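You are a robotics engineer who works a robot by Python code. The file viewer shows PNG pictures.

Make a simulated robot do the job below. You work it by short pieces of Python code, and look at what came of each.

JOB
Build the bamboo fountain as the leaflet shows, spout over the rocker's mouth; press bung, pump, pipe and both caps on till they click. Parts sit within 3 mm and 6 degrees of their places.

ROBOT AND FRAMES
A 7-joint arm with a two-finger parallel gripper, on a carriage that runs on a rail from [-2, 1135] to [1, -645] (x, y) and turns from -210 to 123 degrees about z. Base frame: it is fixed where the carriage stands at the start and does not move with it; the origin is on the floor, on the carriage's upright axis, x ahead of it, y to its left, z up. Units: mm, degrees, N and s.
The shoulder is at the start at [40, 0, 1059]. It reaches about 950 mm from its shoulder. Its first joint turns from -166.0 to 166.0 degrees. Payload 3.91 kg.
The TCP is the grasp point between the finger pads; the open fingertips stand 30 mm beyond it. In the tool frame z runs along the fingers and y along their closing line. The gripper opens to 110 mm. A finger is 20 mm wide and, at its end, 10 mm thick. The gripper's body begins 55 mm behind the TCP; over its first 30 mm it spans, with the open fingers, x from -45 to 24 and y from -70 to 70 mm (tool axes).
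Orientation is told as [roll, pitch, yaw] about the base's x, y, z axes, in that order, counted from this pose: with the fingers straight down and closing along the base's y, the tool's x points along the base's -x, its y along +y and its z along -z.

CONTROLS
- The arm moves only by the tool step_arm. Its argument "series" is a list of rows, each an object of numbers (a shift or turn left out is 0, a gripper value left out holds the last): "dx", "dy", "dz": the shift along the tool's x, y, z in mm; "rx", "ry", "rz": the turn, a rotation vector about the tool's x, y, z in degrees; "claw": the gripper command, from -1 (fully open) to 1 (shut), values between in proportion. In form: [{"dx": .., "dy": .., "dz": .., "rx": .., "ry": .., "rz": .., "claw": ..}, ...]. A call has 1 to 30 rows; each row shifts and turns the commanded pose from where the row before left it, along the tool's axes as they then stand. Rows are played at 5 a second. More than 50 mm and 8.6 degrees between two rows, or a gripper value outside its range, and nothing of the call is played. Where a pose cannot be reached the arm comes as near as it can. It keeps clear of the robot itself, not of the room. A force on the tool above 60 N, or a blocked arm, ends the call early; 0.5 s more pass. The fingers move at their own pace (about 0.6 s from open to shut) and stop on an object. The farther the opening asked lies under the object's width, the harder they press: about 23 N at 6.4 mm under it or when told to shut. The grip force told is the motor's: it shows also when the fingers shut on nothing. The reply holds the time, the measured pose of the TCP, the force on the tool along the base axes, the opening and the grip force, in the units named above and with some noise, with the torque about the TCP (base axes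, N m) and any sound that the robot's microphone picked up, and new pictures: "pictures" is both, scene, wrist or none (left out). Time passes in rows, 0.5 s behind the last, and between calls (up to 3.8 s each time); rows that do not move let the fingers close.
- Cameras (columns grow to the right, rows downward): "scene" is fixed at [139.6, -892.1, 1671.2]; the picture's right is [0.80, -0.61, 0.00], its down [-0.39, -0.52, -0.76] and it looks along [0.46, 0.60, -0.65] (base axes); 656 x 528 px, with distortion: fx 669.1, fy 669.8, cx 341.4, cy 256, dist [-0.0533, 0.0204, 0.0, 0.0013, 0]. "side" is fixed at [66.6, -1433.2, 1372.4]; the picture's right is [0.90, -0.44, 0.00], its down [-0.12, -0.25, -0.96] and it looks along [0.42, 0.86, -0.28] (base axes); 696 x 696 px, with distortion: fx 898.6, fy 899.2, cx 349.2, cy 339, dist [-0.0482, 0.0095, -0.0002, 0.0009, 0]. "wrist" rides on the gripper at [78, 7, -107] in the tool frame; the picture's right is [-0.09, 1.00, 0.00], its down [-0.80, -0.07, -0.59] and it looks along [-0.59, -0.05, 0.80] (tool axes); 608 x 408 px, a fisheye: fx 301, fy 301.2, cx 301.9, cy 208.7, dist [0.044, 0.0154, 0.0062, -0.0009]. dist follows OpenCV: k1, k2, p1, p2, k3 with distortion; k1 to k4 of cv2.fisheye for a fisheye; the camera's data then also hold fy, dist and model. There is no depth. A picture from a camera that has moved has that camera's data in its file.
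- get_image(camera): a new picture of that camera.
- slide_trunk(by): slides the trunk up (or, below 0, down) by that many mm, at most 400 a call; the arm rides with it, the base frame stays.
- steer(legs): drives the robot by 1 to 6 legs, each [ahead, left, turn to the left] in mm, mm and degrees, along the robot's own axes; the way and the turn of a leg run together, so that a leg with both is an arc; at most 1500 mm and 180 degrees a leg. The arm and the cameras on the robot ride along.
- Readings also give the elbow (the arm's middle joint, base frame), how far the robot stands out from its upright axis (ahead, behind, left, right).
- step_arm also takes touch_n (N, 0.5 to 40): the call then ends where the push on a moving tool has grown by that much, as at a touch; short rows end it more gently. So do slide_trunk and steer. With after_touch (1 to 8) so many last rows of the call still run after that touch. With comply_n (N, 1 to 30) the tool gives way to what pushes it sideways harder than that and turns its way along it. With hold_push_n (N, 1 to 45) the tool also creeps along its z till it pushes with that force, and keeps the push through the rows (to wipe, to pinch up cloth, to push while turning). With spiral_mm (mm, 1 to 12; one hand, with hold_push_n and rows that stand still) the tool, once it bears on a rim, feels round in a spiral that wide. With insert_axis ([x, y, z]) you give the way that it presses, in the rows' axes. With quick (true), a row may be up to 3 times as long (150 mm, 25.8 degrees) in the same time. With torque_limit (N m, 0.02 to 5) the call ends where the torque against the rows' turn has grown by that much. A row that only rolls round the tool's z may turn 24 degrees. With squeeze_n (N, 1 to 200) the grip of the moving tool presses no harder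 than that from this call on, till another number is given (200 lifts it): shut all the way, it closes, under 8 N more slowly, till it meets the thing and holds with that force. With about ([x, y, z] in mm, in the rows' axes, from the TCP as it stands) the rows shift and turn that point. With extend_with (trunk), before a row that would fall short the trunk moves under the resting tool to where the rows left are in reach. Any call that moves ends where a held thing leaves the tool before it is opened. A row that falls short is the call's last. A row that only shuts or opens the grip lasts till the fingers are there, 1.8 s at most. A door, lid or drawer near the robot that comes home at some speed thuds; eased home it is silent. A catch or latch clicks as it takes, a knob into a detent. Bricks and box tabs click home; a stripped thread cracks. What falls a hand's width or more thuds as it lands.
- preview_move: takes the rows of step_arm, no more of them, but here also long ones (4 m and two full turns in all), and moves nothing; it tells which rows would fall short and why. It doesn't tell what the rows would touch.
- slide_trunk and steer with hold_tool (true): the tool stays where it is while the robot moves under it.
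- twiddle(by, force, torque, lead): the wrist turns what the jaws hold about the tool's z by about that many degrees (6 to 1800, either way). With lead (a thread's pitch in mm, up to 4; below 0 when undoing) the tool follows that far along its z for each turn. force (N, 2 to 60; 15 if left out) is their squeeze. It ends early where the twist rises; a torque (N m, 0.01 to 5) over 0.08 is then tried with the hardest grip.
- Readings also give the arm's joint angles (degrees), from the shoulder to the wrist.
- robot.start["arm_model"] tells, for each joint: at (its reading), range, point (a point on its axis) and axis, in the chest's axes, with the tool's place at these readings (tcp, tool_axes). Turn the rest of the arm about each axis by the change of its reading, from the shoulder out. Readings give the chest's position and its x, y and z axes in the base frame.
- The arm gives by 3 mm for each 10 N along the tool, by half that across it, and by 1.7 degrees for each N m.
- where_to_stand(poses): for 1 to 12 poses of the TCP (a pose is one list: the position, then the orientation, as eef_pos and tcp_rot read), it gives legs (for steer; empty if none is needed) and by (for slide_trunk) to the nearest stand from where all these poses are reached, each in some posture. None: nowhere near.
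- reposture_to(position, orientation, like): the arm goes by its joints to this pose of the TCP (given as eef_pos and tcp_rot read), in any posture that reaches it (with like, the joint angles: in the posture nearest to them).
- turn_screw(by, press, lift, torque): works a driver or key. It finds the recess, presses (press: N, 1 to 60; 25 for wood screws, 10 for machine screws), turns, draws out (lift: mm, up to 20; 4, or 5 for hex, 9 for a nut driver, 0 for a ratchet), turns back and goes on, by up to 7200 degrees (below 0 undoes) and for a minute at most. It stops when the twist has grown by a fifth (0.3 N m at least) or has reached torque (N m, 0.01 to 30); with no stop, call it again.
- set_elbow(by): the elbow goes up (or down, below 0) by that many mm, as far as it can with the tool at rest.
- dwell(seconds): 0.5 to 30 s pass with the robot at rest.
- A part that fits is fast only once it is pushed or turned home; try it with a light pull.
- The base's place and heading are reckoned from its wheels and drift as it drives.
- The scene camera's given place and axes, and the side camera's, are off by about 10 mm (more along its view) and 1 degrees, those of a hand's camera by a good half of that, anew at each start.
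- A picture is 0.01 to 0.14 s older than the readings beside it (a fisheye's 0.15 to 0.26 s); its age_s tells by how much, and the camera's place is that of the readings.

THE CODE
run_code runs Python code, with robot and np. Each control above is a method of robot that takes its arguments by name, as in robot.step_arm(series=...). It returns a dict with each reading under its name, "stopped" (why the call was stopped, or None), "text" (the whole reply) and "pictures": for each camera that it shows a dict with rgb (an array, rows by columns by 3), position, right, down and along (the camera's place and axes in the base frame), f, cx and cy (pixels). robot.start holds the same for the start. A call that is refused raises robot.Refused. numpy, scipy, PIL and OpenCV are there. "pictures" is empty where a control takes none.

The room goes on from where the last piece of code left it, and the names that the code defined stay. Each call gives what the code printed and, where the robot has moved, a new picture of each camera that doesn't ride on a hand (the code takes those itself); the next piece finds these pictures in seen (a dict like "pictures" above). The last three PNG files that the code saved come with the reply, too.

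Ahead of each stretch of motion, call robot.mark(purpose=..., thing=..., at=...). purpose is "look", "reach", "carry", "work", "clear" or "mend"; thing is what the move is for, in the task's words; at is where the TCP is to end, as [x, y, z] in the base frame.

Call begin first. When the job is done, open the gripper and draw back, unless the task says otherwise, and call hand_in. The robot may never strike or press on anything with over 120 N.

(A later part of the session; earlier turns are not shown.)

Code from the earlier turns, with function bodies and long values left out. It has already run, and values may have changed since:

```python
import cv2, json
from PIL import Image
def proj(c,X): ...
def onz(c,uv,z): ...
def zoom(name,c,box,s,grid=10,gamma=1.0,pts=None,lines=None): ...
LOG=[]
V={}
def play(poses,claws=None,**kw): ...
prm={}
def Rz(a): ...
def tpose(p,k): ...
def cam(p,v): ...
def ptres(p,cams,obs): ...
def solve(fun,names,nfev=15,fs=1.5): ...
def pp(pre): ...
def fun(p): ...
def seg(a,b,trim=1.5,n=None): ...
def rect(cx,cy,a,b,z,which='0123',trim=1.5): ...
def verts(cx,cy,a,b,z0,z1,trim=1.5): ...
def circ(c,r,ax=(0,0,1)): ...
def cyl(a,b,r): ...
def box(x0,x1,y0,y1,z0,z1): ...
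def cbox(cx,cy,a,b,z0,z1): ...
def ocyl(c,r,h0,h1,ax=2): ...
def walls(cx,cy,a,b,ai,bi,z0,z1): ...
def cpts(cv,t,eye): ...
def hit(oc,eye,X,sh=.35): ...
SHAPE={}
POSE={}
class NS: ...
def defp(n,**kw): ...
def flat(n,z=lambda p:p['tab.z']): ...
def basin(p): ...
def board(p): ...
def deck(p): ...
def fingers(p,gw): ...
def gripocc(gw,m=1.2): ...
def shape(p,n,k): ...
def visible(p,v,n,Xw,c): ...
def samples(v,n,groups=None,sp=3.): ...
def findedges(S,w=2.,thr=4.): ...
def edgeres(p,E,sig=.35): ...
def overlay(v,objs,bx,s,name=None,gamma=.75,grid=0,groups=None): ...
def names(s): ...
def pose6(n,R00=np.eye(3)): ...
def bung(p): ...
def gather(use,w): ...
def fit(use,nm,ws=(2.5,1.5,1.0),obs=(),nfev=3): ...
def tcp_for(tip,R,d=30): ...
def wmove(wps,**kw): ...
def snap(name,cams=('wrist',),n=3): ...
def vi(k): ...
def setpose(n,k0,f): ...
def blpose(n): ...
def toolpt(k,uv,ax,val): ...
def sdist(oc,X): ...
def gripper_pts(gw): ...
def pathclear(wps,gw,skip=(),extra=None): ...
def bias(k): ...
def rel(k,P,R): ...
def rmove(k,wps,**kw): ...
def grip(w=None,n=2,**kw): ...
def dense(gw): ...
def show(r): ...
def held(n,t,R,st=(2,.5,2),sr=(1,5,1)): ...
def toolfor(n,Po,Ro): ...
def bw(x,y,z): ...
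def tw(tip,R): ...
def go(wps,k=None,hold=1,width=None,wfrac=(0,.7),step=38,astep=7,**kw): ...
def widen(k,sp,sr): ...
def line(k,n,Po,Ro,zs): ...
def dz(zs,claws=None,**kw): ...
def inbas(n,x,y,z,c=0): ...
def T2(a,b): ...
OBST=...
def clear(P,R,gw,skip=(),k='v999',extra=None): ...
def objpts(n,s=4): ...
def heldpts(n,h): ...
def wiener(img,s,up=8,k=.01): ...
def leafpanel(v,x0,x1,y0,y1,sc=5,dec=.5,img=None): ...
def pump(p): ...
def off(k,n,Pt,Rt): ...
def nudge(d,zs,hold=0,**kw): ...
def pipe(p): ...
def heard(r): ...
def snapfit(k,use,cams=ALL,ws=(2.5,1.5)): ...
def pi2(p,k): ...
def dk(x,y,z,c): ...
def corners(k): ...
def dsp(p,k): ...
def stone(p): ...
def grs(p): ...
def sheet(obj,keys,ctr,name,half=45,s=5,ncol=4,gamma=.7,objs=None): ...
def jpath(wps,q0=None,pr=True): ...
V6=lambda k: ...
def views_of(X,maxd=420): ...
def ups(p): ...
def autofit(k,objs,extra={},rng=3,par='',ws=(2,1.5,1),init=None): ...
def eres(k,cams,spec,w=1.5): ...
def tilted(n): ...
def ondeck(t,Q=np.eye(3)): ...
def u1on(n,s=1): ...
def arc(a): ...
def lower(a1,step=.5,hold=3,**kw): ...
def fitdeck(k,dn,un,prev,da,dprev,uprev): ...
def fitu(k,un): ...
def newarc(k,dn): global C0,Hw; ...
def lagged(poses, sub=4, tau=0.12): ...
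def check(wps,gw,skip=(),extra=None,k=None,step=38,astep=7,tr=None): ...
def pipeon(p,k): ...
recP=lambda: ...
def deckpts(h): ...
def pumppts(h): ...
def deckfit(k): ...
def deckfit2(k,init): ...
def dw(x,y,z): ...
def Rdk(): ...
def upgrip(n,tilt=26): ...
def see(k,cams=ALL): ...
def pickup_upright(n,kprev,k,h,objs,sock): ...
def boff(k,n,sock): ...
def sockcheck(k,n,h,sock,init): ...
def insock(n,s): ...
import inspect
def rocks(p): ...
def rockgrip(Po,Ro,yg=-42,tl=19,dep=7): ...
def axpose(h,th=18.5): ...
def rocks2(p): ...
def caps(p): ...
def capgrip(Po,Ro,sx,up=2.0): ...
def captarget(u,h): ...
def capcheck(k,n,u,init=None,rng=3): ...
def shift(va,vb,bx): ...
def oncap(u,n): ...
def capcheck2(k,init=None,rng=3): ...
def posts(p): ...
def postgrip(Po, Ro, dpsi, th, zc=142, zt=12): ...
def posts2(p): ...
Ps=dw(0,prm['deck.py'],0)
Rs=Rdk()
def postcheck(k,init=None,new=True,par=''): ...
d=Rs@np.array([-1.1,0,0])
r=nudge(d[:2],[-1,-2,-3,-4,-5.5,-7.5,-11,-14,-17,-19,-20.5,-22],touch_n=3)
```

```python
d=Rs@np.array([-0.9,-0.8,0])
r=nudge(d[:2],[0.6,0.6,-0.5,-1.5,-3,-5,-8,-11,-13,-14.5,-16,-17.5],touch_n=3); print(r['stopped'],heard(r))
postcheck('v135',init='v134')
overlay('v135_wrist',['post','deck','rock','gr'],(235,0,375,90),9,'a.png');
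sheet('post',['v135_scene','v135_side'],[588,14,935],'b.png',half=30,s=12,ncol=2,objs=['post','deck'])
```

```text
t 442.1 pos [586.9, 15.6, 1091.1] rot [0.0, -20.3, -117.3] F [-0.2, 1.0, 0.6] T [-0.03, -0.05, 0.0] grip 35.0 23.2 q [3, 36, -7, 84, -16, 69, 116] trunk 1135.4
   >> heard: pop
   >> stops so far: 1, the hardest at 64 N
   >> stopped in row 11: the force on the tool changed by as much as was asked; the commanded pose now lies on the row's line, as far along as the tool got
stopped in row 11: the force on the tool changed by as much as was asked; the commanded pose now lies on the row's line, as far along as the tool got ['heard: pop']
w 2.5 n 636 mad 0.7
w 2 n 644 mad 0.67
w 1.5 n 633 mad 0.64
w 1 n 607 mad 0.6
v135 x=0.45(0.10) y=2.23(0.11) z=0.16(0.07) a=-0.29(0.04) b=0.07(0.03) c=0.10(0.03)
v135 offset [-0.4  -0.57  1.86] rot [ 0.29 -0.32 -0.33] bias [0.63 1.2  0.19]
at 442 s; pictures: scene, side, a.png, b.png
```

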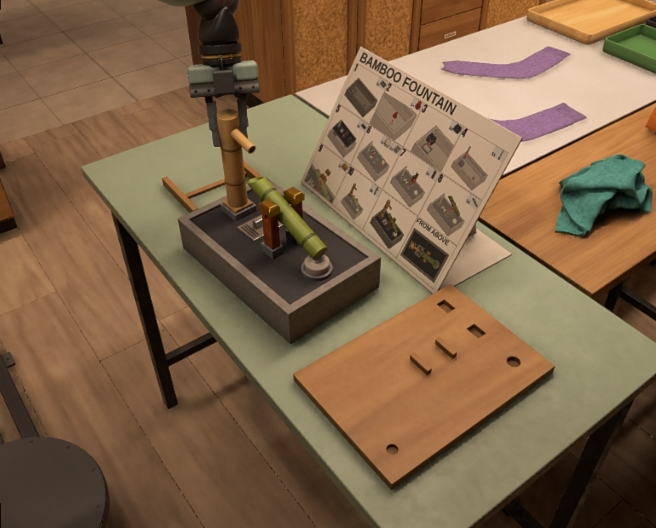

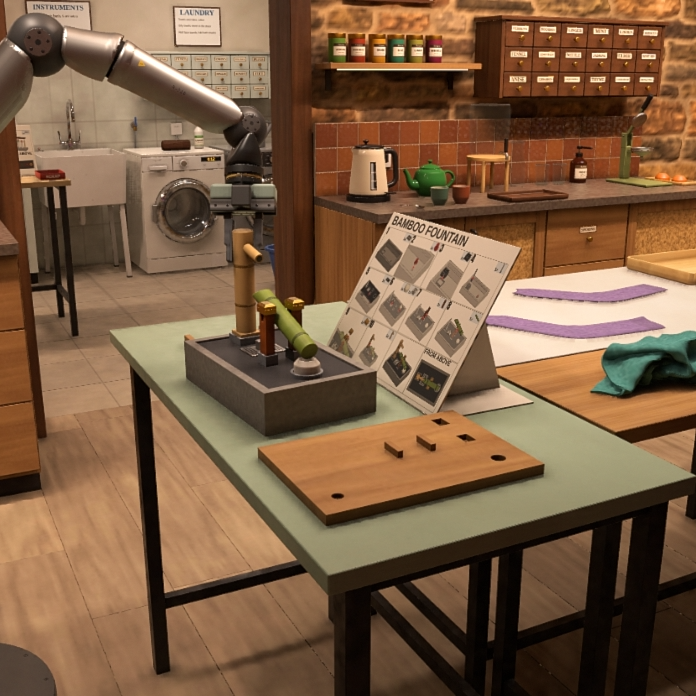

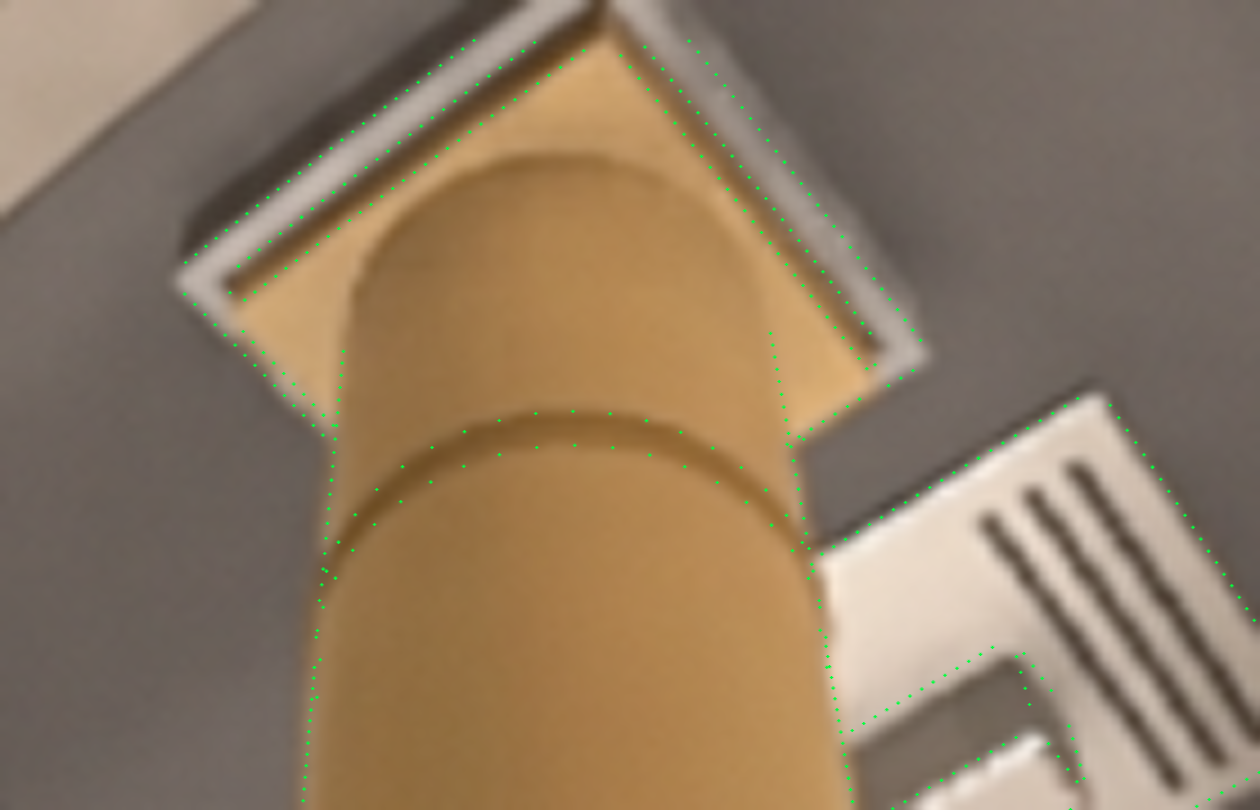

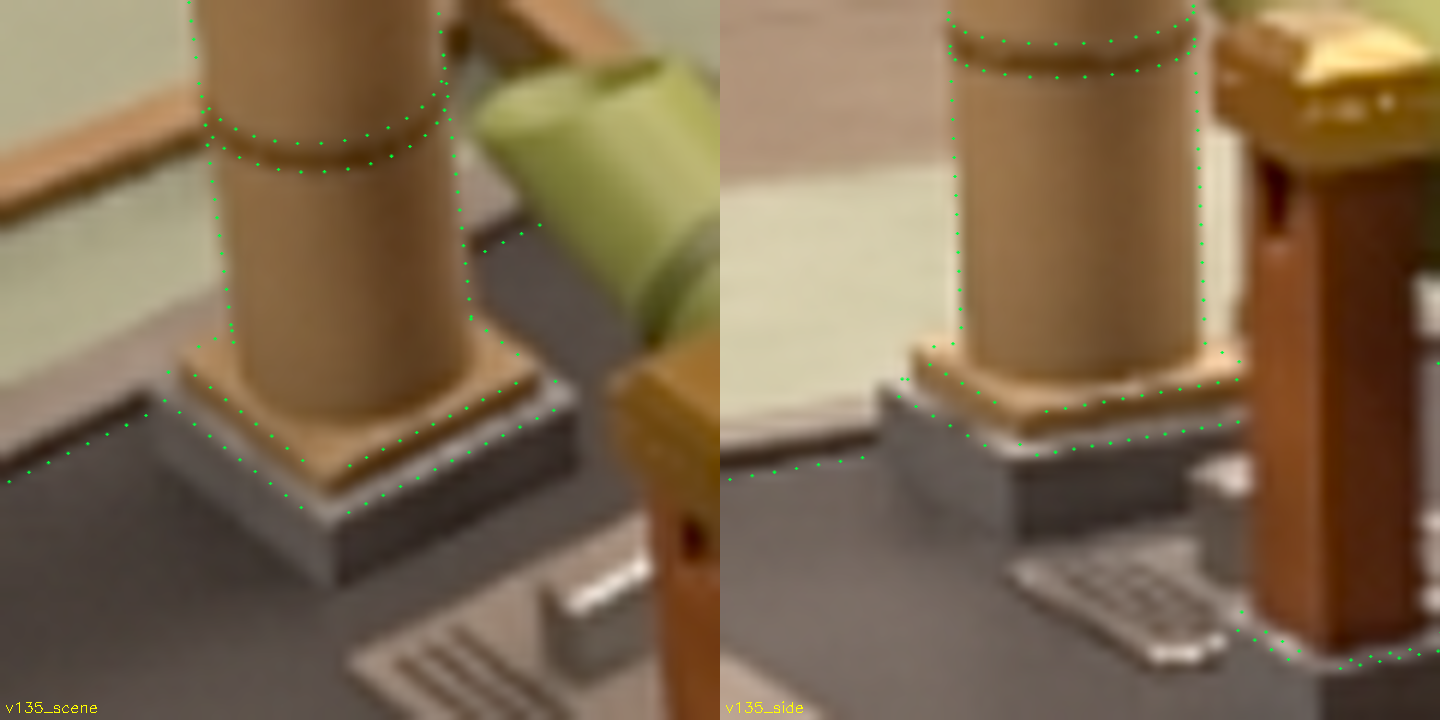

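```python
for i,r_ in enumerate(LOG):
    h=heard(r_)
    if h:
        for j in (i-1,i):
            q=LOG[j]; print(j,round(q['clock'],1),heard(q),np.round(q['eef_pos'],1),np.round(q['tcp_rot'],0),'F',np.round(q['contact_force'],1),'T',np.round(q['ft_torque'],2),'g',q['grip_width'],q['grip_force'],(q['stopped'] or '')[:40])
        print()
print(LOG[-1]['text'])
```

```text
12 31.6 [] [ 616.5 -178.8  927.7] [ -0.  20. -20.] F [ 0.2 -0.4 -0.7] T [-0.02  0.02 -0.01] g 14.5 22.3 
13 34.5 ['heard: snap'] [ 615.  -178.1  903.4] [ -0.  20. -20.] F [ 2.7 -1.  10.9] T [ 0.    0.07 -0.01] g 14.5 22.7 

28 62.4 [] [587.    7.4 912. ] [ -0. -22.  96.] F [-0.3  0.5 -0.5] T [ 0.01 -0.01  0.01] g 37.4 23.0 
29 64.2 ['heard: snap'] [587.6   9.4 904. ] [ -0. -22.  96.] F [1.7 5.7 8.5] T [-0.2   0.08 -0.01] g 37.4 23.0 

37 79.2 [] [ 583.8   12.6 1017.8] [ -0. -24.  10.] F [ 0.7  0.1 -0.5] T [0.02 0.01 0.  ] g 13.3 22.4 
38 81.7 ['heard: snap, pop'] [ 583.2   13.9 1000.1] [  0. -25.  10.] F [-0.8  0.3 11.7] T [-0.02  0.03 -0.04] g 13.3 23.2 

53 100.2 [] [575.2  13.2 933.4] [  0. -40.   5.] F [-0.1  0.1 -0.7] T [0.02 0.04 0.  ] g 25.3 0.1 
54 102.5 ['heard: snap'] [577.7  14.5 927.6] [ -0. -40.   5.] F [-1.1 -0.7  2.3] T [-0.01 -0.02 -0.01] g 25.2 0.1 stopped in row 7: the force on the tool 

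56 104.3 [] [576.5  13.4 928.8] [ -0. -40.   5.] F [ 0.2 -1.2  0.2] T [0.01 0.01 0.08] g 19.4 5.8 
57 105.4 ['heard: pop'] [576.4  14.4 932.6] [ -0. -40.   5.] F [-0.3  0.7 -2. ] T [-0.04 -0.01  0.01] g 19.4 6.1 

60 110.8 [] [576.1  12.6 929.7] [ -0. -40.   5.] F [ 0.6 -0.2 -0.3] T [ 0.   -0.01  0.02] g 24.7 0.0 
61 112.0 ['heard: snap'] [576.2  12.8 927.2] [  0. -40.   5.] F [-1.5 -0.5 11.4] T [-0.02 -0.08 -0.02] g 24.8 0.0 

104 199.2 [] [ 619.1 -117.1  997.6] [  0. -27.   5.] F [-0.8  0.2  0. ] T [-0.02  0.03 -0.05] g 42.2 0.1 
105 201.9 ['heard: pop'] [ 627.2 -195.5 1072.8] [  4. -26.   4.] F [-1.5  5.3  1.1] T [0.2  0.07 0.07] g 51.8 3.0 stopped in row 7: the force on the tool 

135 269.8 [] [575.4  13.5 932.2] [ -0. -40.   5.] F [-0.2  0.7 -0.8] T [-0.04  0.    0.  ] g 27.2 0.1 
136 271.8 ['heard: snap'] [576.4  12.5 926.8] [ -0. -41.   5.] F [-0.2 -0.9 14. ] T [ 0.01 -0.12  0.  ] g 27.0 0.1 

138 274.7 [] [576.2  13.1 929.8] [ -0. -40.   5.] F [-0.7 -0.7  0.1] T [ 0.03 -0.01 -0.01] g 19.1 5.9 
139 275.8 ['heard: pop'] [576.3  14.  931. ] [ -0. -40.   5.] F [-1.2 -0.9  0.4] T [-0.03  0.02  0.02] g 19.1 5.5 

143 282.0 [] [576.6  14.9 930.1] [  0. -40.   5.] F [ 0.3 -0.9 -0.1] T [ 0.01 -0.01  0.01] g 25.6 0.2 
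144 284.4 ['heard: snap'] [575.4  14.  927.7] [  0. -40.   5.] F [-3.  -0.1 19.3] T [-0.04 -0.11 -0.03] g 25.4 0.1 

192 384.8 [] [ 629.5 -118.3 1044.2] [ 0. -0.  5.] F [0.2 0.  0.3] T [ 0.01  0.01 -0.02] g 28.6 23.3 
193 387.5 ['heard: snap'] [ 628.8 -118.  1036. ] [ 0. -0.  5.] F [-0.2  0.4 -0.2] T [ 0.02 -0.05 -0.05] g 28.6 22.8 stopped in row 9: the force on the tool 

203 405.0 [] [ 571.4 -122.7 1046.3] [-0.  1.  5.] F [-0.7  0.7 -0.3] T [0.04 0.03 0.01] g 28.5 23.2 
204 407.8 ['heard: snap'] [ 571.5 -122.6 1035.3] [-0.  0.  5.] F [ 0.6  0.5 -0.2] T [ 0.03 -0.03  0.02] g 28.5 23.5 stopped in row 11: the force on the tool

217 439.4 [] [ 587.5   16.6 1104.8] [   0.  -20. -117.] F [-1.   0.1 -0.4] T [ 0.02 -0.01 -0.02] g 35.3 22.8 stopped in row 7: the force on the tool 
218 442.1 ['heard: pop'] [ 586.9   15.6 1091.1] [   0.  -20. -117.] F [-0.2  1.   0.6] T [-0.03 -0.05  0.  ] g 35.0 23.2 stopped in row 11: the force on the tool

clock: 442.1
eef_pos: [586.9, 15.6, 1091.1]
tcp_rot: [0.0, -20.3, -117.3]
contact_force: [-0.2, 1.0, 0.6]
ft_torque: [-0.03, -0.05, 0.0]
grip_width: 35.0
grip_force: 23.2
joint angles: [2.8, 35.5, -6.7, 83.5, -16.5, 68.7, 115.6]
elbow: [290.6, 138.2, 1424.4]
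joints allow a turn about the tool's z of: [110.0, -310.0]
trunk travel left (down, up): [-582.0, 8.0]
robot x, y, heading: [1.4, 154.2, -0.3]
stands out: [669.0, 209.0, 1191.0, 1010.0]
chest position: [0.5, 154.8, 1135.4]
chest axes: [[1.0, -0.0029, 0.0], [0.0029, 1.0, 0.0], [0.0, 0.0, 1.0]]
heard: pop
stops so far: 1, the hardest at 64 N
stopped in row 11: the force on the tool changed by as much as was asked; the commanded pose now lies on the row's line, as far along as the tool got
at 442 s; pictures: none, as the robot has not moved
```

```python
def lg(a,b):
    for j in range(a,b):
        q=LOG[j]; print(j,round(q['clock'],1),''.join(heard(q))[7:],np.round(q['eef_pos'],1).tolist(),np.round(q['tcp_rot'],0).astype(int).tolist(),'F',np.round(q['contact_force'],1).tolist(),'T',np.round(q['ft_torque'],2).tolist(),'g',q['grip_width'],q['grip_force'],(q['stopped'] or '')[:17])
lg(11,17); print(); lg(26,68); print(); lg(128,150)
```

```text
11 27.7  [447.5, -169.8, 866.2] [-2, -82, 17] F [-0.5, -0.2, 0.2] T [0.02, -0.03, -0.02] g 14.5 22.9 
12 31.6  [616.5, -178.8, 927.7] [0, 20, -20] F [0.2, -0.4, -0.7] T [-0.02, 0.02, -0.01] g 14.5 22.3 
13 34.5 snap [615.0, -178.1, 903.4] [0, 20, -20] F [2.7, -1.0, 10.9] T [0.0, 0.07, -0.01] g 14.5 22.7 
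14 35.6  [615.1, -177.9, 903.3] [0, 20, -20] F [0.1, -2.8, -1.1] T [-0.1, -0.03, 0.03] g 14.5 22.8 
15 36.3  [614.8, -177.9, 903.5] [0, 20, -20] F [4.0, -1.6, -2.5] T [-0.08, -0.17, 0.02] g 14.5 23.4 
16 37.3  [616.9, -179.3, 914.3] [0, 20, -20] F [0.1, -0.4, 0.5] T [-0.04, 0.01, 0.04] g 27.9 0.0 

26 60.0  [588.3, 7.3, 926.6] [0, -22, 95] F [-0.4, -0.2, -1.4] T [-0.01, 0.02, 0.0] g 37.4 22.8 
27 61.3  [586.8, 6.8, 914.8] [0, -22, 96] F [0.4, -0.4, -1.5] T [-0.02, 0.01, 0.01] g 37.4 22.9 
28 62.4  [587.0, 7.4, 912.0] [0, -22, 96] F [-0.3, 0.5, -0.5] T [0.01, -0.01, 0.01] g 37.4 23.0 
29 64.2 snap [587.6, 9.4, 904.0] [0, -22, 96] F [1.7, 5.7, 8.5] T [-0.2, 0.08, -0.01] g 37.4 23.0 
30 65.3  [587.6, 9.4, 904.0] [0, -22, 96] F [-0.4, -0.5, -1.4] T [0.05, -0.02, 0.03] g 37.4 23.3 
31 66.0  [587.6, 9.5, 904.0] [0, -22, 96] F [-2.6, -4.2, -6.7] T [0.1, -0.06, -0.05] g 37.4 22.8 
32 67.0  [588.4, 8.5, 916.5] [0, -22, 96] F [0.5, 0.7, -0.7] T [0.03, 0.01, 0.03] g 51.2 0.1 
33 71.3  [713.2, -511.8, 977.5] [0, -25, 3] F [0.0, -0.2, 0.0] T [-0.01, 0.0, 0.0] g 40.4 0.0 
34 72.7  [755.8, -508.4, 959.3] [0, -25, 3] F [0.3, -0.6, -0.4] T [0.02, -0.02, 0.01] g 25.5 0.1 
35 73.4  [756.3, -508.9, 958.6] [0, -25, 3] F [-0.6, 0.9, 0.2] T [0.0, 0.01, -0.05] g 13.3 23.0 
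36 77.9  [582.3, 12.7, 1026.8] [0, -25, 10] F [-0.3, -0.2, -1.0] T [-0.01, 0.03, 0.01] g 13.3 22.8 
37 79.2  [583.8, 12.6, 1017.8] [0, -24, 10] F [0.7, 0.1, -0.5] T [0.02, 0.01, 0.0] g 13.3 22.4 
38 81.7 snap, pop [583.2, 13.9, 1000.1] [0, -25, 10] F [-0.8, 0.3, 11.7] T [-0.02, 0.03, -0.04] g 13.3 23.2 
39 83.0  [582.7, 14.6, 1002.0] [0, -25, 10] F [0.5, -0.5, -0.8] T [-0.01, -0.04, 0.0] g 13.3 23.6 
40 84.1  [583.9, 13.3, 1005.1] [0, -25, 10] F [0.5, 0.6, -2.1] T [0.01, 0.0, -0.01] g 13.3 22.6 
41 87.1  [582.6, 14.2, 1002.2] [0, -25, 10] F [-0.7, -0.7, 5.9] T [-0.01, -0.03, -0.02] g 13.3 22.8 
42 87.8  [582.1, 14.1, 1002.1] [0, -25, 10] F [-0.9, -0.7, 10.0] T [-0.06, -0.08, -0.04] g 13.3 23.2 
43 88.6  [581.8, 13.1, 1002.4] [0, -25, 10] F [0.4, -0.3, 12.5] T [0.01, -0.07, 0.01] g 13.3 22.9 
44 89.1  [581.8, 13.0, 1002.4] [0, -25, 10] F [-1.9, 0.8, 16.4] T [-0.04, -0.05, 0.01] g 13.3 22.8 
45 89.9  [582.9, 13.5, 1001.8] [0, -25, 10] F [1.0, 0.1, -1.9] T [0.01, -0.05, 0.04] g 13.3 23.0 
46 92.0  [583.5, 15.2, 1034.2] [0, -25, 10] F [0.8, -0.9, -1.9] T [-0.02, -0.01, 0.04] g 13.3 22.9 
47 93.3  [583.3, 15.6, 1011.0] [0, -25, 10] F [0.1, 1.0, -1.7] T [0.0, 0.01, 0.03] g 13.3 23.6 
48 95.1  [582.8, 13.2, 1002.9] [0, -25, 10] F [-0.8, 0.7, 5.5] T [0.0, -0.01, 0.0] g 13.3 23.2 
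49 95.6  [582.6, 13.2, 1002.9] [0, -25, 10] F [-0.4, -0.5, 5.9] T [0.0, -0.09, 0.02] g 13.3 23.0 
50 96.3  [582.9, 13.3, 1002.9] [0, -25, 10] F [-2.1, -0.6, 10.1] T [-0.05, 0.03, 0.01] g 13.3 23.0 
51 97.0  [582.5, 13.2, 1002.8] [0, -25, 10] F [-2.7, -0.1, 13.3] T [-0.11, 0.04, 0.0] g 13.3 23.2 
52 98.3  [582.5, 13.2, 1003.1] [0, -24, 10] F [1.0, 0.2, 0.1] T [0.03, 0.03, 0.03] g 25.3 0.0 
53 100.2  [575.2, 13.2, 933.4] [0, -40, 5] F [-0.1, 0.1, -0.7] T [0.02, 0.04, 0.0] g 25.3 0.1 
54 102.5 snap [577.7, 14.5, 927.6] [0, -40, 5] F [-1.1, -0.7, 2.3] T [-0.01, -0.02, -0.01] g 25.2 0.1 stopped in row 7:
55 103.4  [576.5, 13.7, 928.8] [0, -40, 5] F [0.0, -0.1, 0.2] T [0.02, 0.01, 0.01] g 25.3 0.0 
56 104.3  [576.5, 13.4, 928.8] [0, -40, 5] F [0.2, -1.2, 0.2] T [0.01, 0.01, 0.08] g 19.4 5.8 
57 105.4 pop [576.4, 14.4, 932.6] [0, -40, 5] F [-0.3, 0.7, -2.0] T [-0.04, -0.01, 0.01] g 19.4 6.1 
58 108.2  [575.0, 14.1, 939.0] [0, -40, 5] F [-0.1, 0.0, -1.5] T [-0.01, 0.03, -0.02] g 18.4 22.3 
59 109.6  [576.2, 12.6, 929.4] [0, -40, 5] F [-1.4, 0.0, 3.1] T [-0.01, -0.01, 0.03] g 18.4 22.8 
60 110.8  [576.1, 12.6, 929.7] [0, -40, 5] F [0.6, -0.2, -0.3] T [0.0, -0.01, 0.02] g 24.7 0.0 
61 112.0 snap [576.2, 12.8, 927.2] [0, -40, 5] F [-1.5, -0.5, 11.4] T [-0.02, -0.08, -0.02] g 24.8 0.0 
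62 113.1  [577.6, 12.5, 929.1] [0, -40, 5] F [0.3, -0.2, -0.4] T [-0.01, -0.02, 0.02] g 24.4 0.0 
63 114.2  [577.1, 14.3, 929.3] [0, -40, 5] F [0.1, 1.0, -0.5] T [-0.03, 0.01, -0.01] g 19.1 5.6 
64 115.3  [577.1, 14.4, 929.3] [0, -40, 5] F [0.1, 0.5, -2.3] T [-0.01, -0.02, 0.01] g 19.1 5.5 
65 116.0  [578.0, 15.5, 929.8] [0, -40, 5] F [-1.0, -0.1, -0.6] T [-0.02, 0.02, -0.01] g 30.1 0.1 
66 118.0  [501.5, 39.0, 1069.0] [0, -10, 0] F [0.2, -0.6, 0.1] T [0.02, 0.01, -0.01] g 30.1 0.1 
67 126.7  [504.0, 33.3, 1069.2] [0, -10, -1] F [-0.1, 0.1, 0.4] T [0.01, -0.01, -0.01] g 30.1 0.1 

128 255.2  [530.9, 112.8, 999.0] [-49, -19, 24] F [-0.1, -0.4, -0.3] T [-0.02, -0.04, 0.0] g 40.0 0.1 
129 258.2  [574.1, 91.3, 976.9] [-48, -19, 24] F [1.0, 0.1, 0.0] T [0.02, -0.03, 0.0] g 27.7 0.1 
130 259.0  [574.1, 91.3, 976.7] [-48, -19, 24] F [0.4, 0.6, 0.5] T [0.04, 0.01, 0.01] g 13.2 23.1 
131 262.8  [584.5, 10.9, 1014.3] [0, -25, 5] F [1.3, -0.4, 0.0] T [0.0, -0.05, -0.01] g 13.2 22.9 
132 264.1  [585.0, 14.3, 1008.7] [0, -25, 3] F [0.4, 0.5, -1.5] T [-0.02, 0.0, 0.01] g 13.2 23.1 
133 266.6  [583.7, 14.2, 1002.6] [0, -25, 3] F [0.4, -0.4, -1.1] T [-0.03, -0.02, 0.04] g 13.2 22.7 stopped in row 10
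134 267.3  [583.7, 14.2, 1002.5] [0, -25, 3] F [-0.2, 0.1, -0.4] T [-0.03, -0.03, -0.01] g 27.2 0.1 
135 269.8  [575.4, 13.5, 932.2] [0, -40, 5] F [-0.2, 0.7, -0.8] T [-0.04, 0.0, 0.0] g 27.2 0.1 
136 271.8 snap [576.4, 12.5, 926.8] [0, -41, 5] F [-0.2, -0.9, 14.0] T [0.01, -0.12, 0.0] g 27.0 0.1 
137 273.1  [576.2, 13.5, 929.7] [0, -40, 5] F [-0.2, -0.1, -0.6] T [0.0, 0.01, 0.0] g 27.5 0.1 
138 274.7  [576.2, 13.1, 929.8] [0, -40, 5] F [-0.7, -0.7, 0.1] T [0.03, -0.01, -0.01] g 19.1 5.9 
139 275.8 pop [576.3, 14.0, 931.0] [0, -40, 5] F [-1.2, -0.9, 0.4] T [-0.03, 0.02, 0.02] g 19.1 5.5 
140 276.3  [576.2, 13.9, 931.0] [0, -40, 5] F [0.1, -0.3, 0.2] T [-0.01, -0.02, -0.02] g 18.5 22.7 
141 278.8  [578.3, 14.7, 937.7] [0, -40, 5] F [-0.4, -1.2, -1.3] T [0.01, 0.02, 0.01] g 18.5 23.4 
142 281.2  [576.0, 13.2, 931.1] [0, -40, 5] F [2.5, 0.2, 2.5] T [0.01, -0.12, 0.0] g 18.5 22.8 
143 282.0  [576.6, 14.9, 930.1] [0, -40, 5] F [0.3, -0.9, -0.1] T [0.01, -0.01, 0.01] g 25.6 0.2 
144 284.4 snap [575.4, 14.0, 927.7] [0, -40, 5] F [-3.0, -0.1, 19.3] T [-0.04, -0.11, -0.03] g 25.4 0.1 
145 285.7  [575.5, 14.1, 930.1] [0, -40, 5] F [0.1, 0.6, -0.4] T [0.03, 0.01, -0.03] g 25.3 0.1 
146 287.3  [575.5, 14.0, 930.3] [0, -40, 5] F [0.1, -0.5, -0.9] T [0.0, -0.01, -0.01] g 19.1 5.3 
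147 288.4  [575.4, 14.1, 930.3] [0, -40, 5] F [2.2, -1.3, -2.5] T [-0.06, -0.02, 0.01] g 19.1 5.3 
148 288.9  [575.5, 14.0, 930.3] [0, -40, 5] F [0.4, -1.2, 0.0] T [-0.03, 0.01, 0.0] g 19.1 4.6 
149 289.7  [575.5, 14.1, 930.3] [0, -40, 5] F [-0.2, 0.5, 0.0] T [-0.01, 0.03, 0.0] g 27.2 0.1
at 442 s; pictures: none, as the robot has not moved
```

```python
lg(68,82); print(); lg(105,128); print(); lg(150,168)
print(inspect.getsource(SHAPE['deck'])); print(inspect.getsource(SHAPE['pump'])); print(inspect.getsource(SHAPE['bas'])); pp('pump bas gr')
```

```text
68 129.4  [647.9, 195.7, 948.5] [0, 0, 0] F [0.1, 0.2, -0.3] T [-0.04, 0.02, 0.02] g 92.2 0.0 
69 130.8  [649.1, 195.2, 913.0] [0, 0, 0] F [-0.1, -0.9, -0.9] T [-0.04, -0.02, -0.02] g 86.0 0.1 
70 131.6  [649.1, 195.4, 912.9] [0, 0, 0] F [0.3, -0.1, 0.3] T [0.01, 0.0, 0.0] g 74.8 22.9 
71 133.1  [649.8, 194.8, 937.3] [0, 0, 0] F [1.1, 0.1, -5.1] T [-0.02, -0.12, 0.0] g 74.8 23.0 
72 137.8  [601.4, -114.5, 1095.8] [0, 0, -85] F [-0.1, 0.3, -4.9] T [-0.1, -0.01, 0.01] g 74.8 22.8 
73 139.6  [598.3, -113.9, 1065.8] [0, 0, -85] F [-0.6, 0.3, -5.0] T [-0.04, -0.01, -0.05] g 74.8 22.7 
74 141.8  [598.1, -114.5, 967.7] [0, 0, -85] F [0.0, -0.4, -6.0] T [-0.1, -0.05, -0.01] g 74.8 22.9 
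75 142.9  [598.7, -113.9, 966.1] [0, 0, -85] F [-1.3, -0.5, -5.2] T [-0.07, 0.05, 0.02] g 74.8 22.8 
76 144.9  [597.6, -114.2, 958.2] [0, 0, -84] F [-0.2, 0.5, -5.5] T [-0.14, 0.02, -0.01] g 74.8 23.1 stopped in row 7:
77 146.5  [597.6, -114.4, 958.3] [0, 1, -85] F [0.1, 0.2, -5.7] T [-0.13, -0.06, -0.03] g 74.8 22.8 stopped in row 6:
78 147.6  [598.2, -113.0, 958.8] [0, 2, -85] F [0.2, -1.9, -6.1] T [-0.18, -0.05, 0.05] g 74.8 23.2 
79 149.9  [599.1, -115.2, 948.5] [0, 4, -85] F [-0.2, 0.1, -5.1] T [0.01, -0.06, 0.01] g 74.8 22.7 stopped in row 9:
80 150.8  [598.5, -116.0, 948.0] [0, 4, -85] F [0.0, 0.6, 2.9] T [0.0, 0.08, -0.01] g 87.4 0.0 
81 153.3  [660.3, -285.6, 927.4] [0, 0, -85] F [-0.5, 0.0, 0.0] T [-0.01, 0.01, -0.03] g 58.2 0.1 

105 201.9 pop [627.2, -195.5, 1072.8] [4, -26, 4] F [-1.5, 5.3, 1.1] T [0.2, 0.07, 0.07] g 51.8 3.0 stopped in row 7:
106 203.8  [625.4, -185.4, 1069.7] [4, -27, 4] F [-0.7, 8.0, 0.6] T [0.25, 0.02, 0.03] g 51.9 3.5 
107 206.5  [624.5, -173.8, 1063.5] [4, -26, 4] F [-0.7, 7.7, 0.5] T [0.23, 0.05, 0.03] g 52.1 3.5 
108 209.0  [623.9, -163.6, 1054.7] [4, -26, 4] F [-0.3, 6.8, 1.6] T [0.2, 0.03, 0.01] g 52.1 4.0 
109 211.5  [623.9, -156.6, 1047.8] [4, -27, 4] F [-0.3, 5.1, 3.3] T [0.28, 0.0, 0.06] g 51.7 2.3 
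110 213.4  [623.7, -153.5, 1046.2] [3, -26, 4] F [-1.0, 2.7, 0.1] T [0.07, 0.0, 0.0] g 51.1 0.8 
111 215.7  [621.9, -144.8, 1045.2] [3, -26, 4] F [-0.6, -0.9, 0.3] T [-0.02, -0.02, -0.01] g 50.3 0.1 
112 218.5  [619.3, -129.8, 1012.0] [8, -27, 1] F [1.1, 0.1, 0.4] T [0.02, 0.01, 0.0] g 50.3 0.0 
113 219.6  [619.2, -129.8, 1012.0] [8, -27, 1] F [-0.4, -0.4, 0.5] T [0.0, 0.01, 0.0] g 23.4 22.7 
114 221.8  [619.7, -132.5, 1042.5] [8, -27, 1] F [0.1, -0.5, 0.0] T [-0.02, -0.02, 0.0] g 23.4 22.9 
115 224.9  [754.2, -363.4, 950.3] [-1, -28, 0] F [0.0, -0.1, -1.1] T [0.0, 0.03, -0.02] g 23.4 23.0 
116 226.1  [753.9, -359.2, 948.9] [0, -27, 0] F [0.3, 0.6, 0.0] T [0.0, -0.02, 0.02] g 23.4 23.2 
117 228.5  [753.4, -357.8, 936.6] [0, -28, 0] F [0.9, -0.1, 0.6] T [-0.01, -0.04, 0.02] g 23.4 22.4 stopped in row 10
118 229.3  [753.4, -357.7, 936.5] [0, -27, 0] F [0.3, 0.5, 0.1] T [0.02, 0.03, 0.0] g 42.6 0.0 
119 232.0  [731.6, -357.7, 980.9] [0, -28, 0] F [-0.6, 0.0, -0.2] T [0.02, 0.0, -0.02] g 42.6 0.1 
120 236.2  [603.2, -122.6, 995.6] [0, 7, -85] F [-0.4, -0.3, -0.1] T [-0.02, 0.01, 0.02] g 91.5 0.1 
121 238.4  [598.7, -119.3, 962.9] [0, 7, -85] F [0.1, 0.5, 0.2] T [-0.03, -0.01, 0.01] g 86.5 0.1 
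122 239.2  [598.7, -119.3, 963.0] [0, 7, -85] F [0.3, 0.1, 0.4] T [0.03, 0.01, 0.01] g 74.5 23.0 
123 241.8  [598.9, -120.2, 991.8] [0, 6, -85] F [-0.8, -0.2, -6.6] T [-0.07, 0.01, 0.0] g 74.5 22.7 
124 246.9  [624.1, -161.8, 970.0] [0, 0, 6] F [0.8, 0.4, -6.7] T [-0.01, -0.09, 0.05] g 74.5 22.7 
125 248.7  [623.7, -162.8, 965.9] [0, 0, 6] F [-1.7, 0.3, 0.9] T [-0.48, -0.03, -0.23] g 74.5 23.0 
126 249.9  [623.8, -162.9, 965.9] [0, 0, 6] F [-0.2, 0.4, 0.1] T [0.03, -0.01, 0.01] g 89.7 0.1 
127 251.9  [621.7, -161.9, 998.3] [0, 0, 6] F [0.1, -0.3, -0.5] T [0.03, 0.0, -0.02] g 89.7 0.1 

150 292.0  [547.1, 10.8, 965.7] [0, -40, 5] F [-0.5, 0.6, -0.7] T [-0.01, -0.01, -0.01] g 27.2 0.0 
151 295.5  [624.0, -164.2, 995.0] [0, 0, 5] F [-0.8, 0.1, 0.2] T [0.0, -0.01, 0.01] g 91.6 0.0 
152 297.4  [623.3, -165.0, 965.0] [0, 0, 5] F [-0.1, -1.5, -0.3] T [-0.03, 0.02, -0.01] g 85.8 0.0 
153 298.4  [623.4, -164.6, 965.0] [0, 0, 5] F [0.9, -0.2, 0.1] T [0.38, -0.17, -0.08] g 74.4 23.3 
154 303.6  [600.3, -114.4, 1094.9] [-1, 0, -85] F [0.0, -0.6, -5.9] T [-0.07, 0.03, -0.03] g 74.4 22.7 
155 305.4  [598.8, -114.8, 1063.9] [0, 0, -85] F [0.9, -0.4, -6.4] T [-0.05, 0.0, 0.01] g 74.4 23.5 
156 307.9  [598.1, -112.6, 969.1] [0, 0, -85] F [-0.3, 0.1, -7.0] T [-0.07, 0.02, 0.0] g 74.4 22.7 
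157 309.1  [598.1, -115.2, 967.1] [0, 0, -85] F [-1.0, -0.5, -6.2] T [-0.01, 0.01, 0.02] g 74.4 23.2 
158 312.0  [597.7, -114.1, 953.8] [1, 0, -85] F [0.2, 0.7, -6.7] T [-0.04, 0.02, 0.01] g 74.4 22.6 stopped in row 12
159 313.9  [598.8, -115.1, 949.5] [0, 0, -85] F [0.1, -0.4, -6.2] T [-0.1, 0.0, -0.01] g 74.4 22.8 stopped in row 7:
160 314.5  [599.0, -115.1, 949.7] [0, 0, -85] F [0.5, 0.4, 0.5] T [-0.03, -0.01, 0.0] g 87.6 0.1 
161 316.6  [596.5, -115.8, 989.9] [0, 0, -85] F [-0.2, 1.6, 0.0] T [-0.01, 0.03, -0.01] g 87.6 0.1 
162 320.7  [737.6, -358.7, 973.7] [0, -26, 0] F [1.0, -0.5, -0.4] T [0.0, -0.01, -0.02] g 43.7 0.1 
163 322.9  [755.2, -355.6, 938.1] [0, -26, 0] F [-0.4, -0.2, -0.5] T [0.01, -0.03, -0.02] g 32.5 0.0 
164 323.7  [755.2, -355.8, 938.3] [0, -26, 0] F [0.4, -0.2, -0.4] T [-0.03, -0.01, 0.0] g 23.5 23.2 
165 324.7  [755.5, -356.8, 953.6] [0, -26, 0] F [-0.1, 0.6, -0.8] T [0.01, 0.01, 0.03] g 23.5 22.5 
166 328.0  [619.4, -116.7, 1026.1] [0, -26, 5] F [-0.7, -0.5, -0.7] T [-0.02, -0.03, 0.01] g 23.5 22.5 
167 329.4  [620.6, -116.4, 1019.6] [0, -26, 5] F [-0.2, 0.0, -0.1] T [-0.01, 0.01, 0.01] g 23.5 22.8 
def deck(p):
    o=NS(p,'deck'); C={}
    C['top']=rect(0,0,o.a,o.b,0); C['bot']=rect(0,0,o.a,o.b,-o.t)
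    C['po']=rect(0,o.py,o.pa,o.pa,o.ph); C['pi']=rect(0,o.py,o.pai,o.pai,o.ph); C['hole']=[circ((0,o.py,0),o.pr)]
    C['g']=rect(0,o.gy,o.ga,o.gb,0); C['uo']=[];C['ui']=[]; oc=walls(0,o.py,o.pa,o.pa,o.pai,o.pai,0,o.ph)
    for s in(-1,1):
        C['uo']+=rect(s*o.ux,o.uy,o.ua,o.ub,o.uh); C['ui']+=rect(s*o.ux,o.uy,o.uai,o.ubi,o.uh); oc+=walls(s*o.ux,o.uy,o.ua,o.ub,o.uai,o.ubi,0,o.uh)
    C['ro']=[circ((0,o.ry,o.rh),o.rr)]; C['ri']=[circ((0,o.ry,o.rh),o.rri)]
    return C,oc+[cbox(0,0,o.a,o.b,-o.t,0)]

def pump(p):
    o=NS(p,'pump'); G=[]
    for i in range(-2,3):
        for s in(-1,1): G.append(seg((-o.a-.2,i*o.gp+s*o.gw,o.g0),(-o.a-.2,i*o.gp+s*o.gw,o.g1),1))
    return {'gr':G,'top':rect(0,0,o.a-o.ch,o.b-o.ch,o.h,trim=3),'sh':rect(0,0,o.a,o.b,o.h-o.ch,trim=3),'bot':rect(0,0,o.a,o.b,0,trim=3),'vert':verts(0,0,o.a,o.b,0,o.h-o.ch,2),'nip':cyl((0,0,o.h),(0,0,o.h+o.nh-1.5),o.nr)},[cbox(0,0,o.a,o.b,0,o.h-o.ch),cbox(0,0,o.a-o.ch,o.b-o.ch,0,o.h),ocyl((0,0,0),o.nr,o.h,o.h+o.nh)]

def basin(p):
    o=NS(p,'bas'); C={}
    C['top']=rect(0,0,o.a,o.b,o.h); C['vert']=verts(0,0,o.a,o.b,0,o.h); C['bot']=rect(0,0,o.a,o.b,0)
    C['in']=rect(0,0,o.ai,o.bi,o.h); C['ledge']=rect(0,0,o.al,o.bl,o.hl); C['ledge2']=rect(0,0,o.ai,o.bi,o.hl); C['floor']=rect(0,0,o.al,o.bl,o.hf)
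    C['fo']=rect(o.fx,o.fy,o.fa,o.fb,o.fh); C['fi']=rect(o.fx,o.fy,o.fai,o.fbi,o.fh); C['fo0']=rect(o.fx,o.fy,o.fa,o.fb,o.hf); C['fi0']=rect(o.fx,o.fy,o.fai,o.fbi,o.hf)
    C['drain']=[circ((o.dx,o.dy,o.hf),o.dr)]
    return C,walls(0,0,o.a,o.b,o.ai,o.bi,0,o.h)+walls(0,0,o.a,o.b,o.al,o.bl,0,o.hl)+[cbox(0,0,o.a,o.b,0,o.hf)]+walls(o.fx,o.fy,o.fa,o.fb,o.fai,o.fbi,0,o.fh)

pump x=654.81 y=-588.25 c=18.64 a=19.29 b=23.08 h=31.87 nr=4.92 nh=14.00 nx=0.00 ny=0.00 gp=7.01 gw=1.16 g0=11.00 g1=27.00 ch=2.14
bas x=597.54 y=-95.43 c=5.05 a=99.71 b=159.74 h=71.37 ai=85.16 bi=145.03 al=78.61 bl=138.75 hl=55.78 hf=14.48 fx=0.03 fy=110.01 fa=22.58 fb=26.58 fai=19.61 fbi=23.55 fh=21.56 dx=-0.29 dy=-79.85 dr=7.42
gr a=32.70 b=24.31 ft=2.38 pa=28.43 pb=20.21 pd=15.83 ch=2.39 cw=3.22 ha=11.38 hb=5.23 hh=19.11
at 442 s; pictures: none, as the robot has not moved
```

```python
for nm,bx in [('cap2',(257,300,278,320)),('cap1',(286,294,306,312)),('tail',(298,342,320,360)),('socket',(229,338,256,348)),('deck',(190,338,230,370))]:
    print(nm,shift('v134_side','v135_side',bx),shift('v127_side','v135_side',bx))
SHAPE_gb=lambda p:({'b':rect(-10.5,0,34.5,70,-55)+rect(-10.5,0,34.5,70,-85)+verts(-10.5,0,34.5,70,-85,-55)},[])
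SHAPE['gb']=SHAPE_gb; POSE['gb']=lambda p,k:tpose(p,k)
ims=[]
for k in ['v113_side','v114_side','v107_side','v109_side','v135_side','v129_side','v120_side','v126_side']:
    P,R=tpose(prm,k.split('_')[0]); c_=cam(prm,k); u,v=proj(c_,np.array([P-R[:,2]*50]))[0].round().astype(int)
    bx=(u-55,v-60,u+55,v+60); im=zoom(None,V[k],bx,4,0,.55)
    Ls=[[(24,-70,-55),(24,70,-55),(-45,70,-55),(-45,-70,-55),(24,-70,-55)],[(0,0,30),(0,0,-120)]]
    for L in Ls:
        uv=proj(c_,np.array(L,float)@R.T+P); cv2.polylines(im,[np.round((uv-bx[:2]+.5)*4-.5).astype(np.int32)],False,(0,255,0),1,cv2.LINE_AA)
    ims.append(im)
SHAPE.pop('gb'); POSE.pop('gb')
Image.fromarray(np.vstack([np.hstack(ims[:4]),np.hstack(ims[4:])])).save('a.png')
```

```text
cap2 (array([-0.08,  0.04]), 0.997) (array([-0.11,  0.09]), 0.995)
cap1 (array([ 0.02, -0.01]), 0.999) (array([-0., -0.]), 0.999)
tail (array([-0.02, -0.02]), 1.0) (array([ 0.02, -0.02]), 1.0)
socket (array([-0.01,  0.06]), 0.998) (array([-0.07, -0.01]), 0.991)
deck (array([-0.  , -0.02]), 0.999) (array([-0.12,  0.02]), 0.987)
at 442 s; pictures: a.png
```

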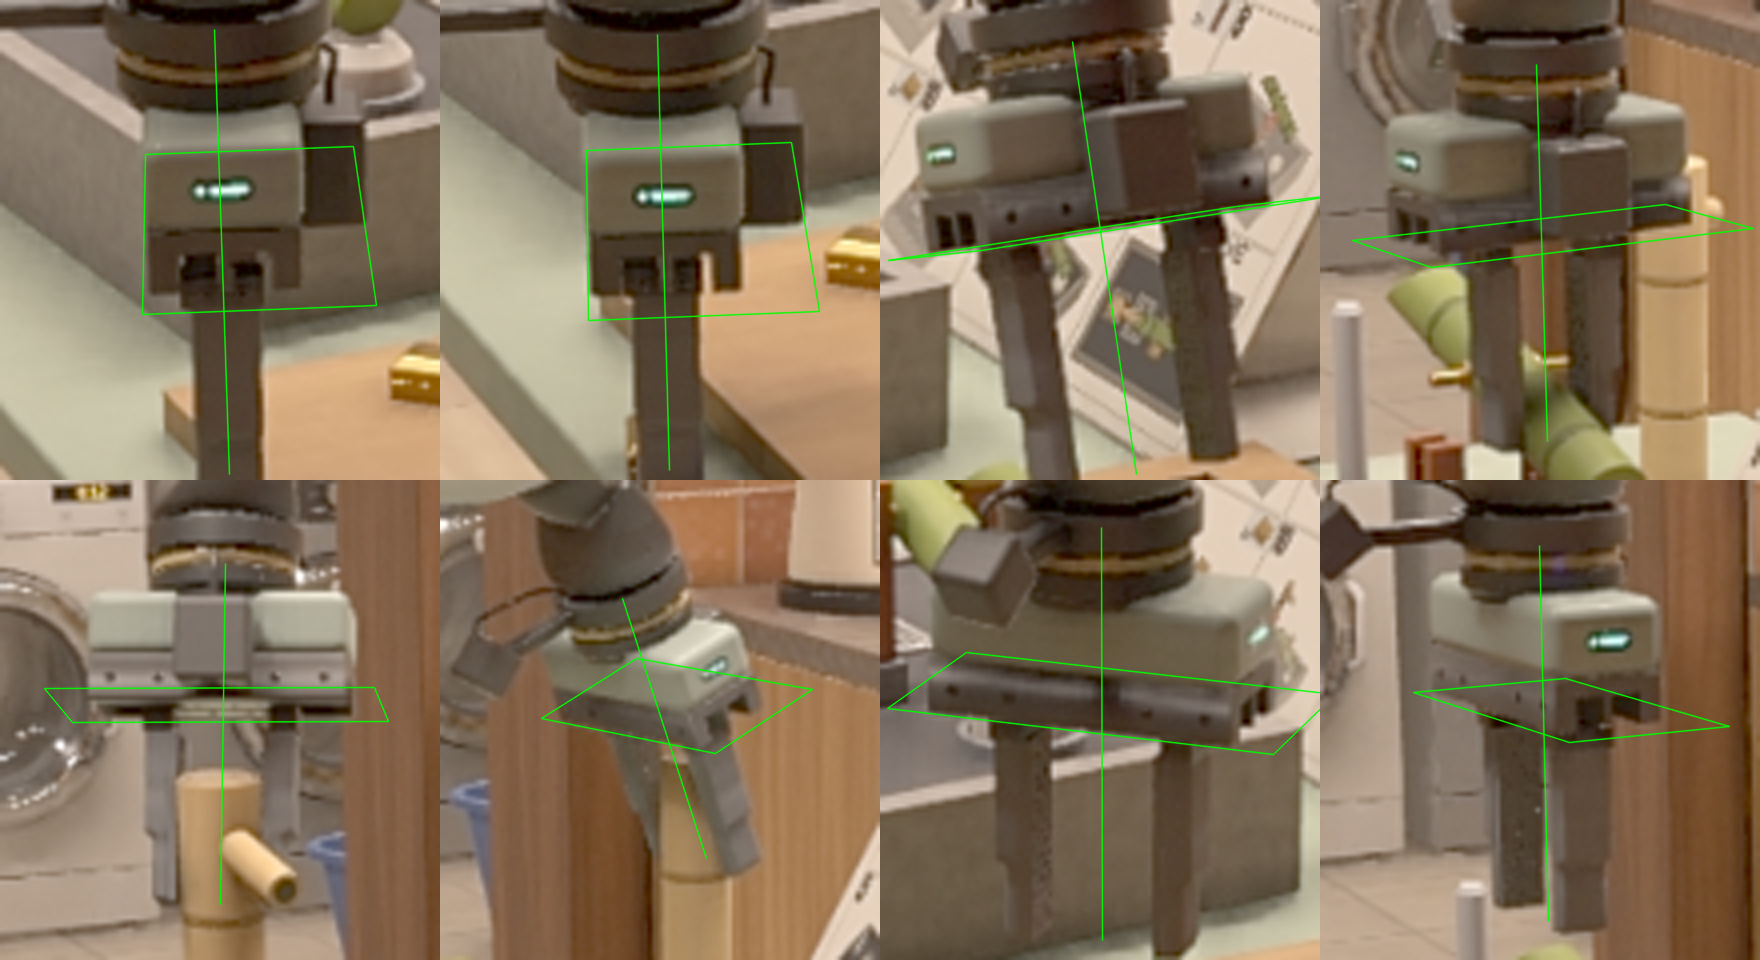

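```python
c_=cam(prm,'v127_wrist')
for p_ in [(298.5,50),(405,54),(405,63),(298.5,59),(347,62),(355,62),(342,158),(350,158),(299,158),(390,159),(299,168),(390,169)]:
    print(p_,onz(c_,p_,869).round(0).ravel())
zoom('a.png',V['v127_wrist'],(280,35,420,185),7,10,1);
```

```text
(298.5, 50) [544. 127. 869.]
(405, 54) [542. 264. 869.]
(405, 63) [554. 265. 869.]
(298.5, 59) [555. 127. 869.]
(347, 62) [558. 189. 869.]
(355, 62) [557. 199. 869.]
(342, 158) [696. 190. 869.]
(350, 158) [696. 202. 869.]
(299, 158) [697. 128. 869.]
(390, 159) [696. 263. 869.]
(299, 168) [713. 128. 869.]
(390, 169) [713. 266. 869.]
at 442 s; pictures: a.png
```

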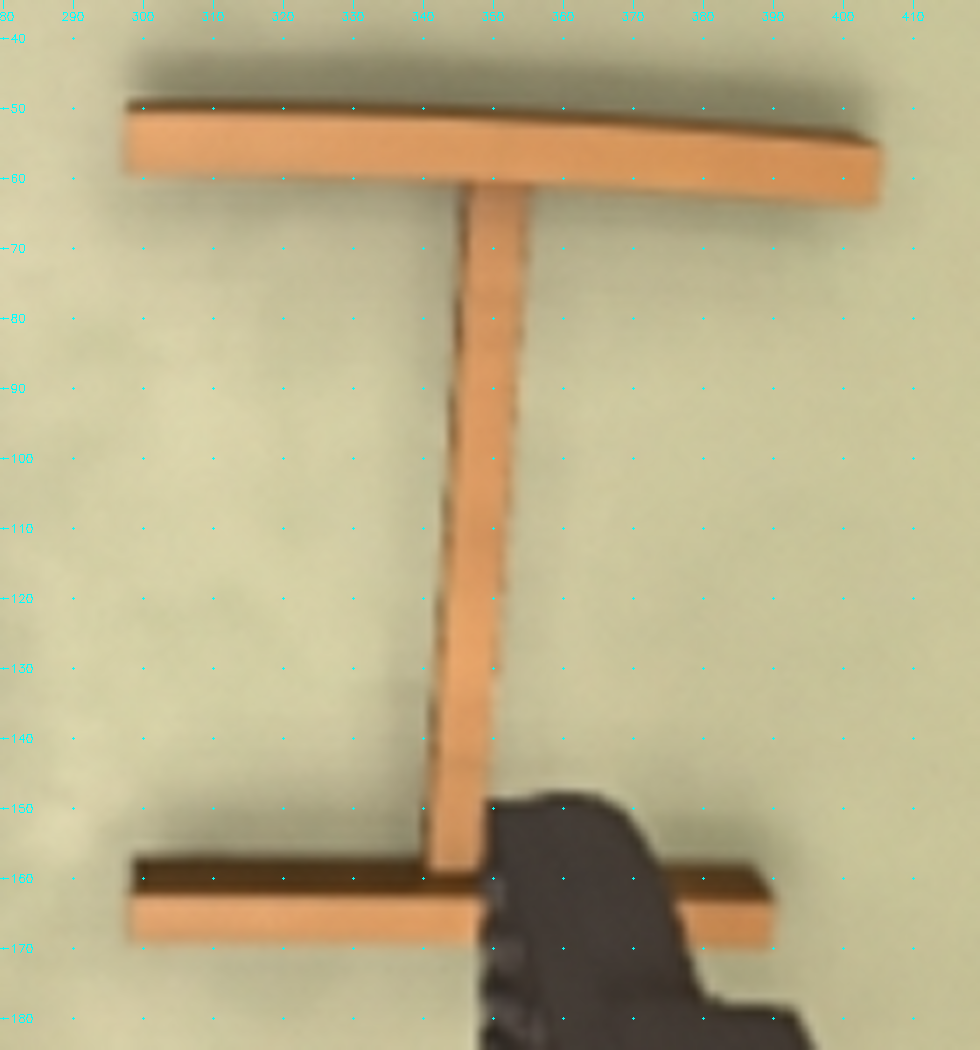

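```python
OBST['rack1']=box(543,557,126,266,849,871); OBST['rack2']=box(701,715,126,266,849,871); OBST['rack3']=box(550,705,187,203,849,871)
robot.mark(purpose='mend',thing='post',at=toolfor('hp',[640,145,849.7],Rs)[0].round().tolist())
r=play(line('v135','hp',Ps+[-0.1,-0.1,0],Rs,[3,6,11,18,30,50,75,100,120,138]),touch_n=3.5); print(r['stopped'],heard(r))
postcheck('v136',init='v131')
print('pipe top',shift('v131_side','v136_side',(237,270,253,290)),shift('v131_scene','v136_scene',(226,152,242,172)))
sheet('post',['v136_scene','v136_side','v131_scene','v131_side'],[588,14,1000],'b.png',half=50,s=6,ncol=2,objs=['post','pipe'])
```

```text
t 448.1 pos [587.0, 16.0, 1227.1] rot [-0.1, -20.8, -116.7] F [-0.3, 0.8, -0.6] T [0.0, 0.02, -0.01] grip 35.0 23.4 q [2, 30, -8, 70, -16, 86, 109] trunk 1135.4
   >> stops so far: 1, the hardest at 64 N
   err [-1.  -1.1 -0.1] [-0.08  0.02  0.24]
None []
w 2.5 n 654 mad 0.79
w 2 n 655 mad 0.68
w 1.5 n 646 mad 0.65
w 1 n 618 mad 0.6
v136 x=2.08(0.13) y=3.68(0.21) z=-1.63(0.09) a=-0.24(0.04) b=0.16(0.03) c=-0.12(0.03)
v136 offset [  0.5    1.26 136.6 ] rot [-0.02  0.11 -0.01] bias [ 1.43  2.68 -1.21]
pipe top (array([0.02, 0.15]), 0.995) (array([-0.02,  0.22]), 0.993)
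at 448 s; pictures: scene, side, b.png
```

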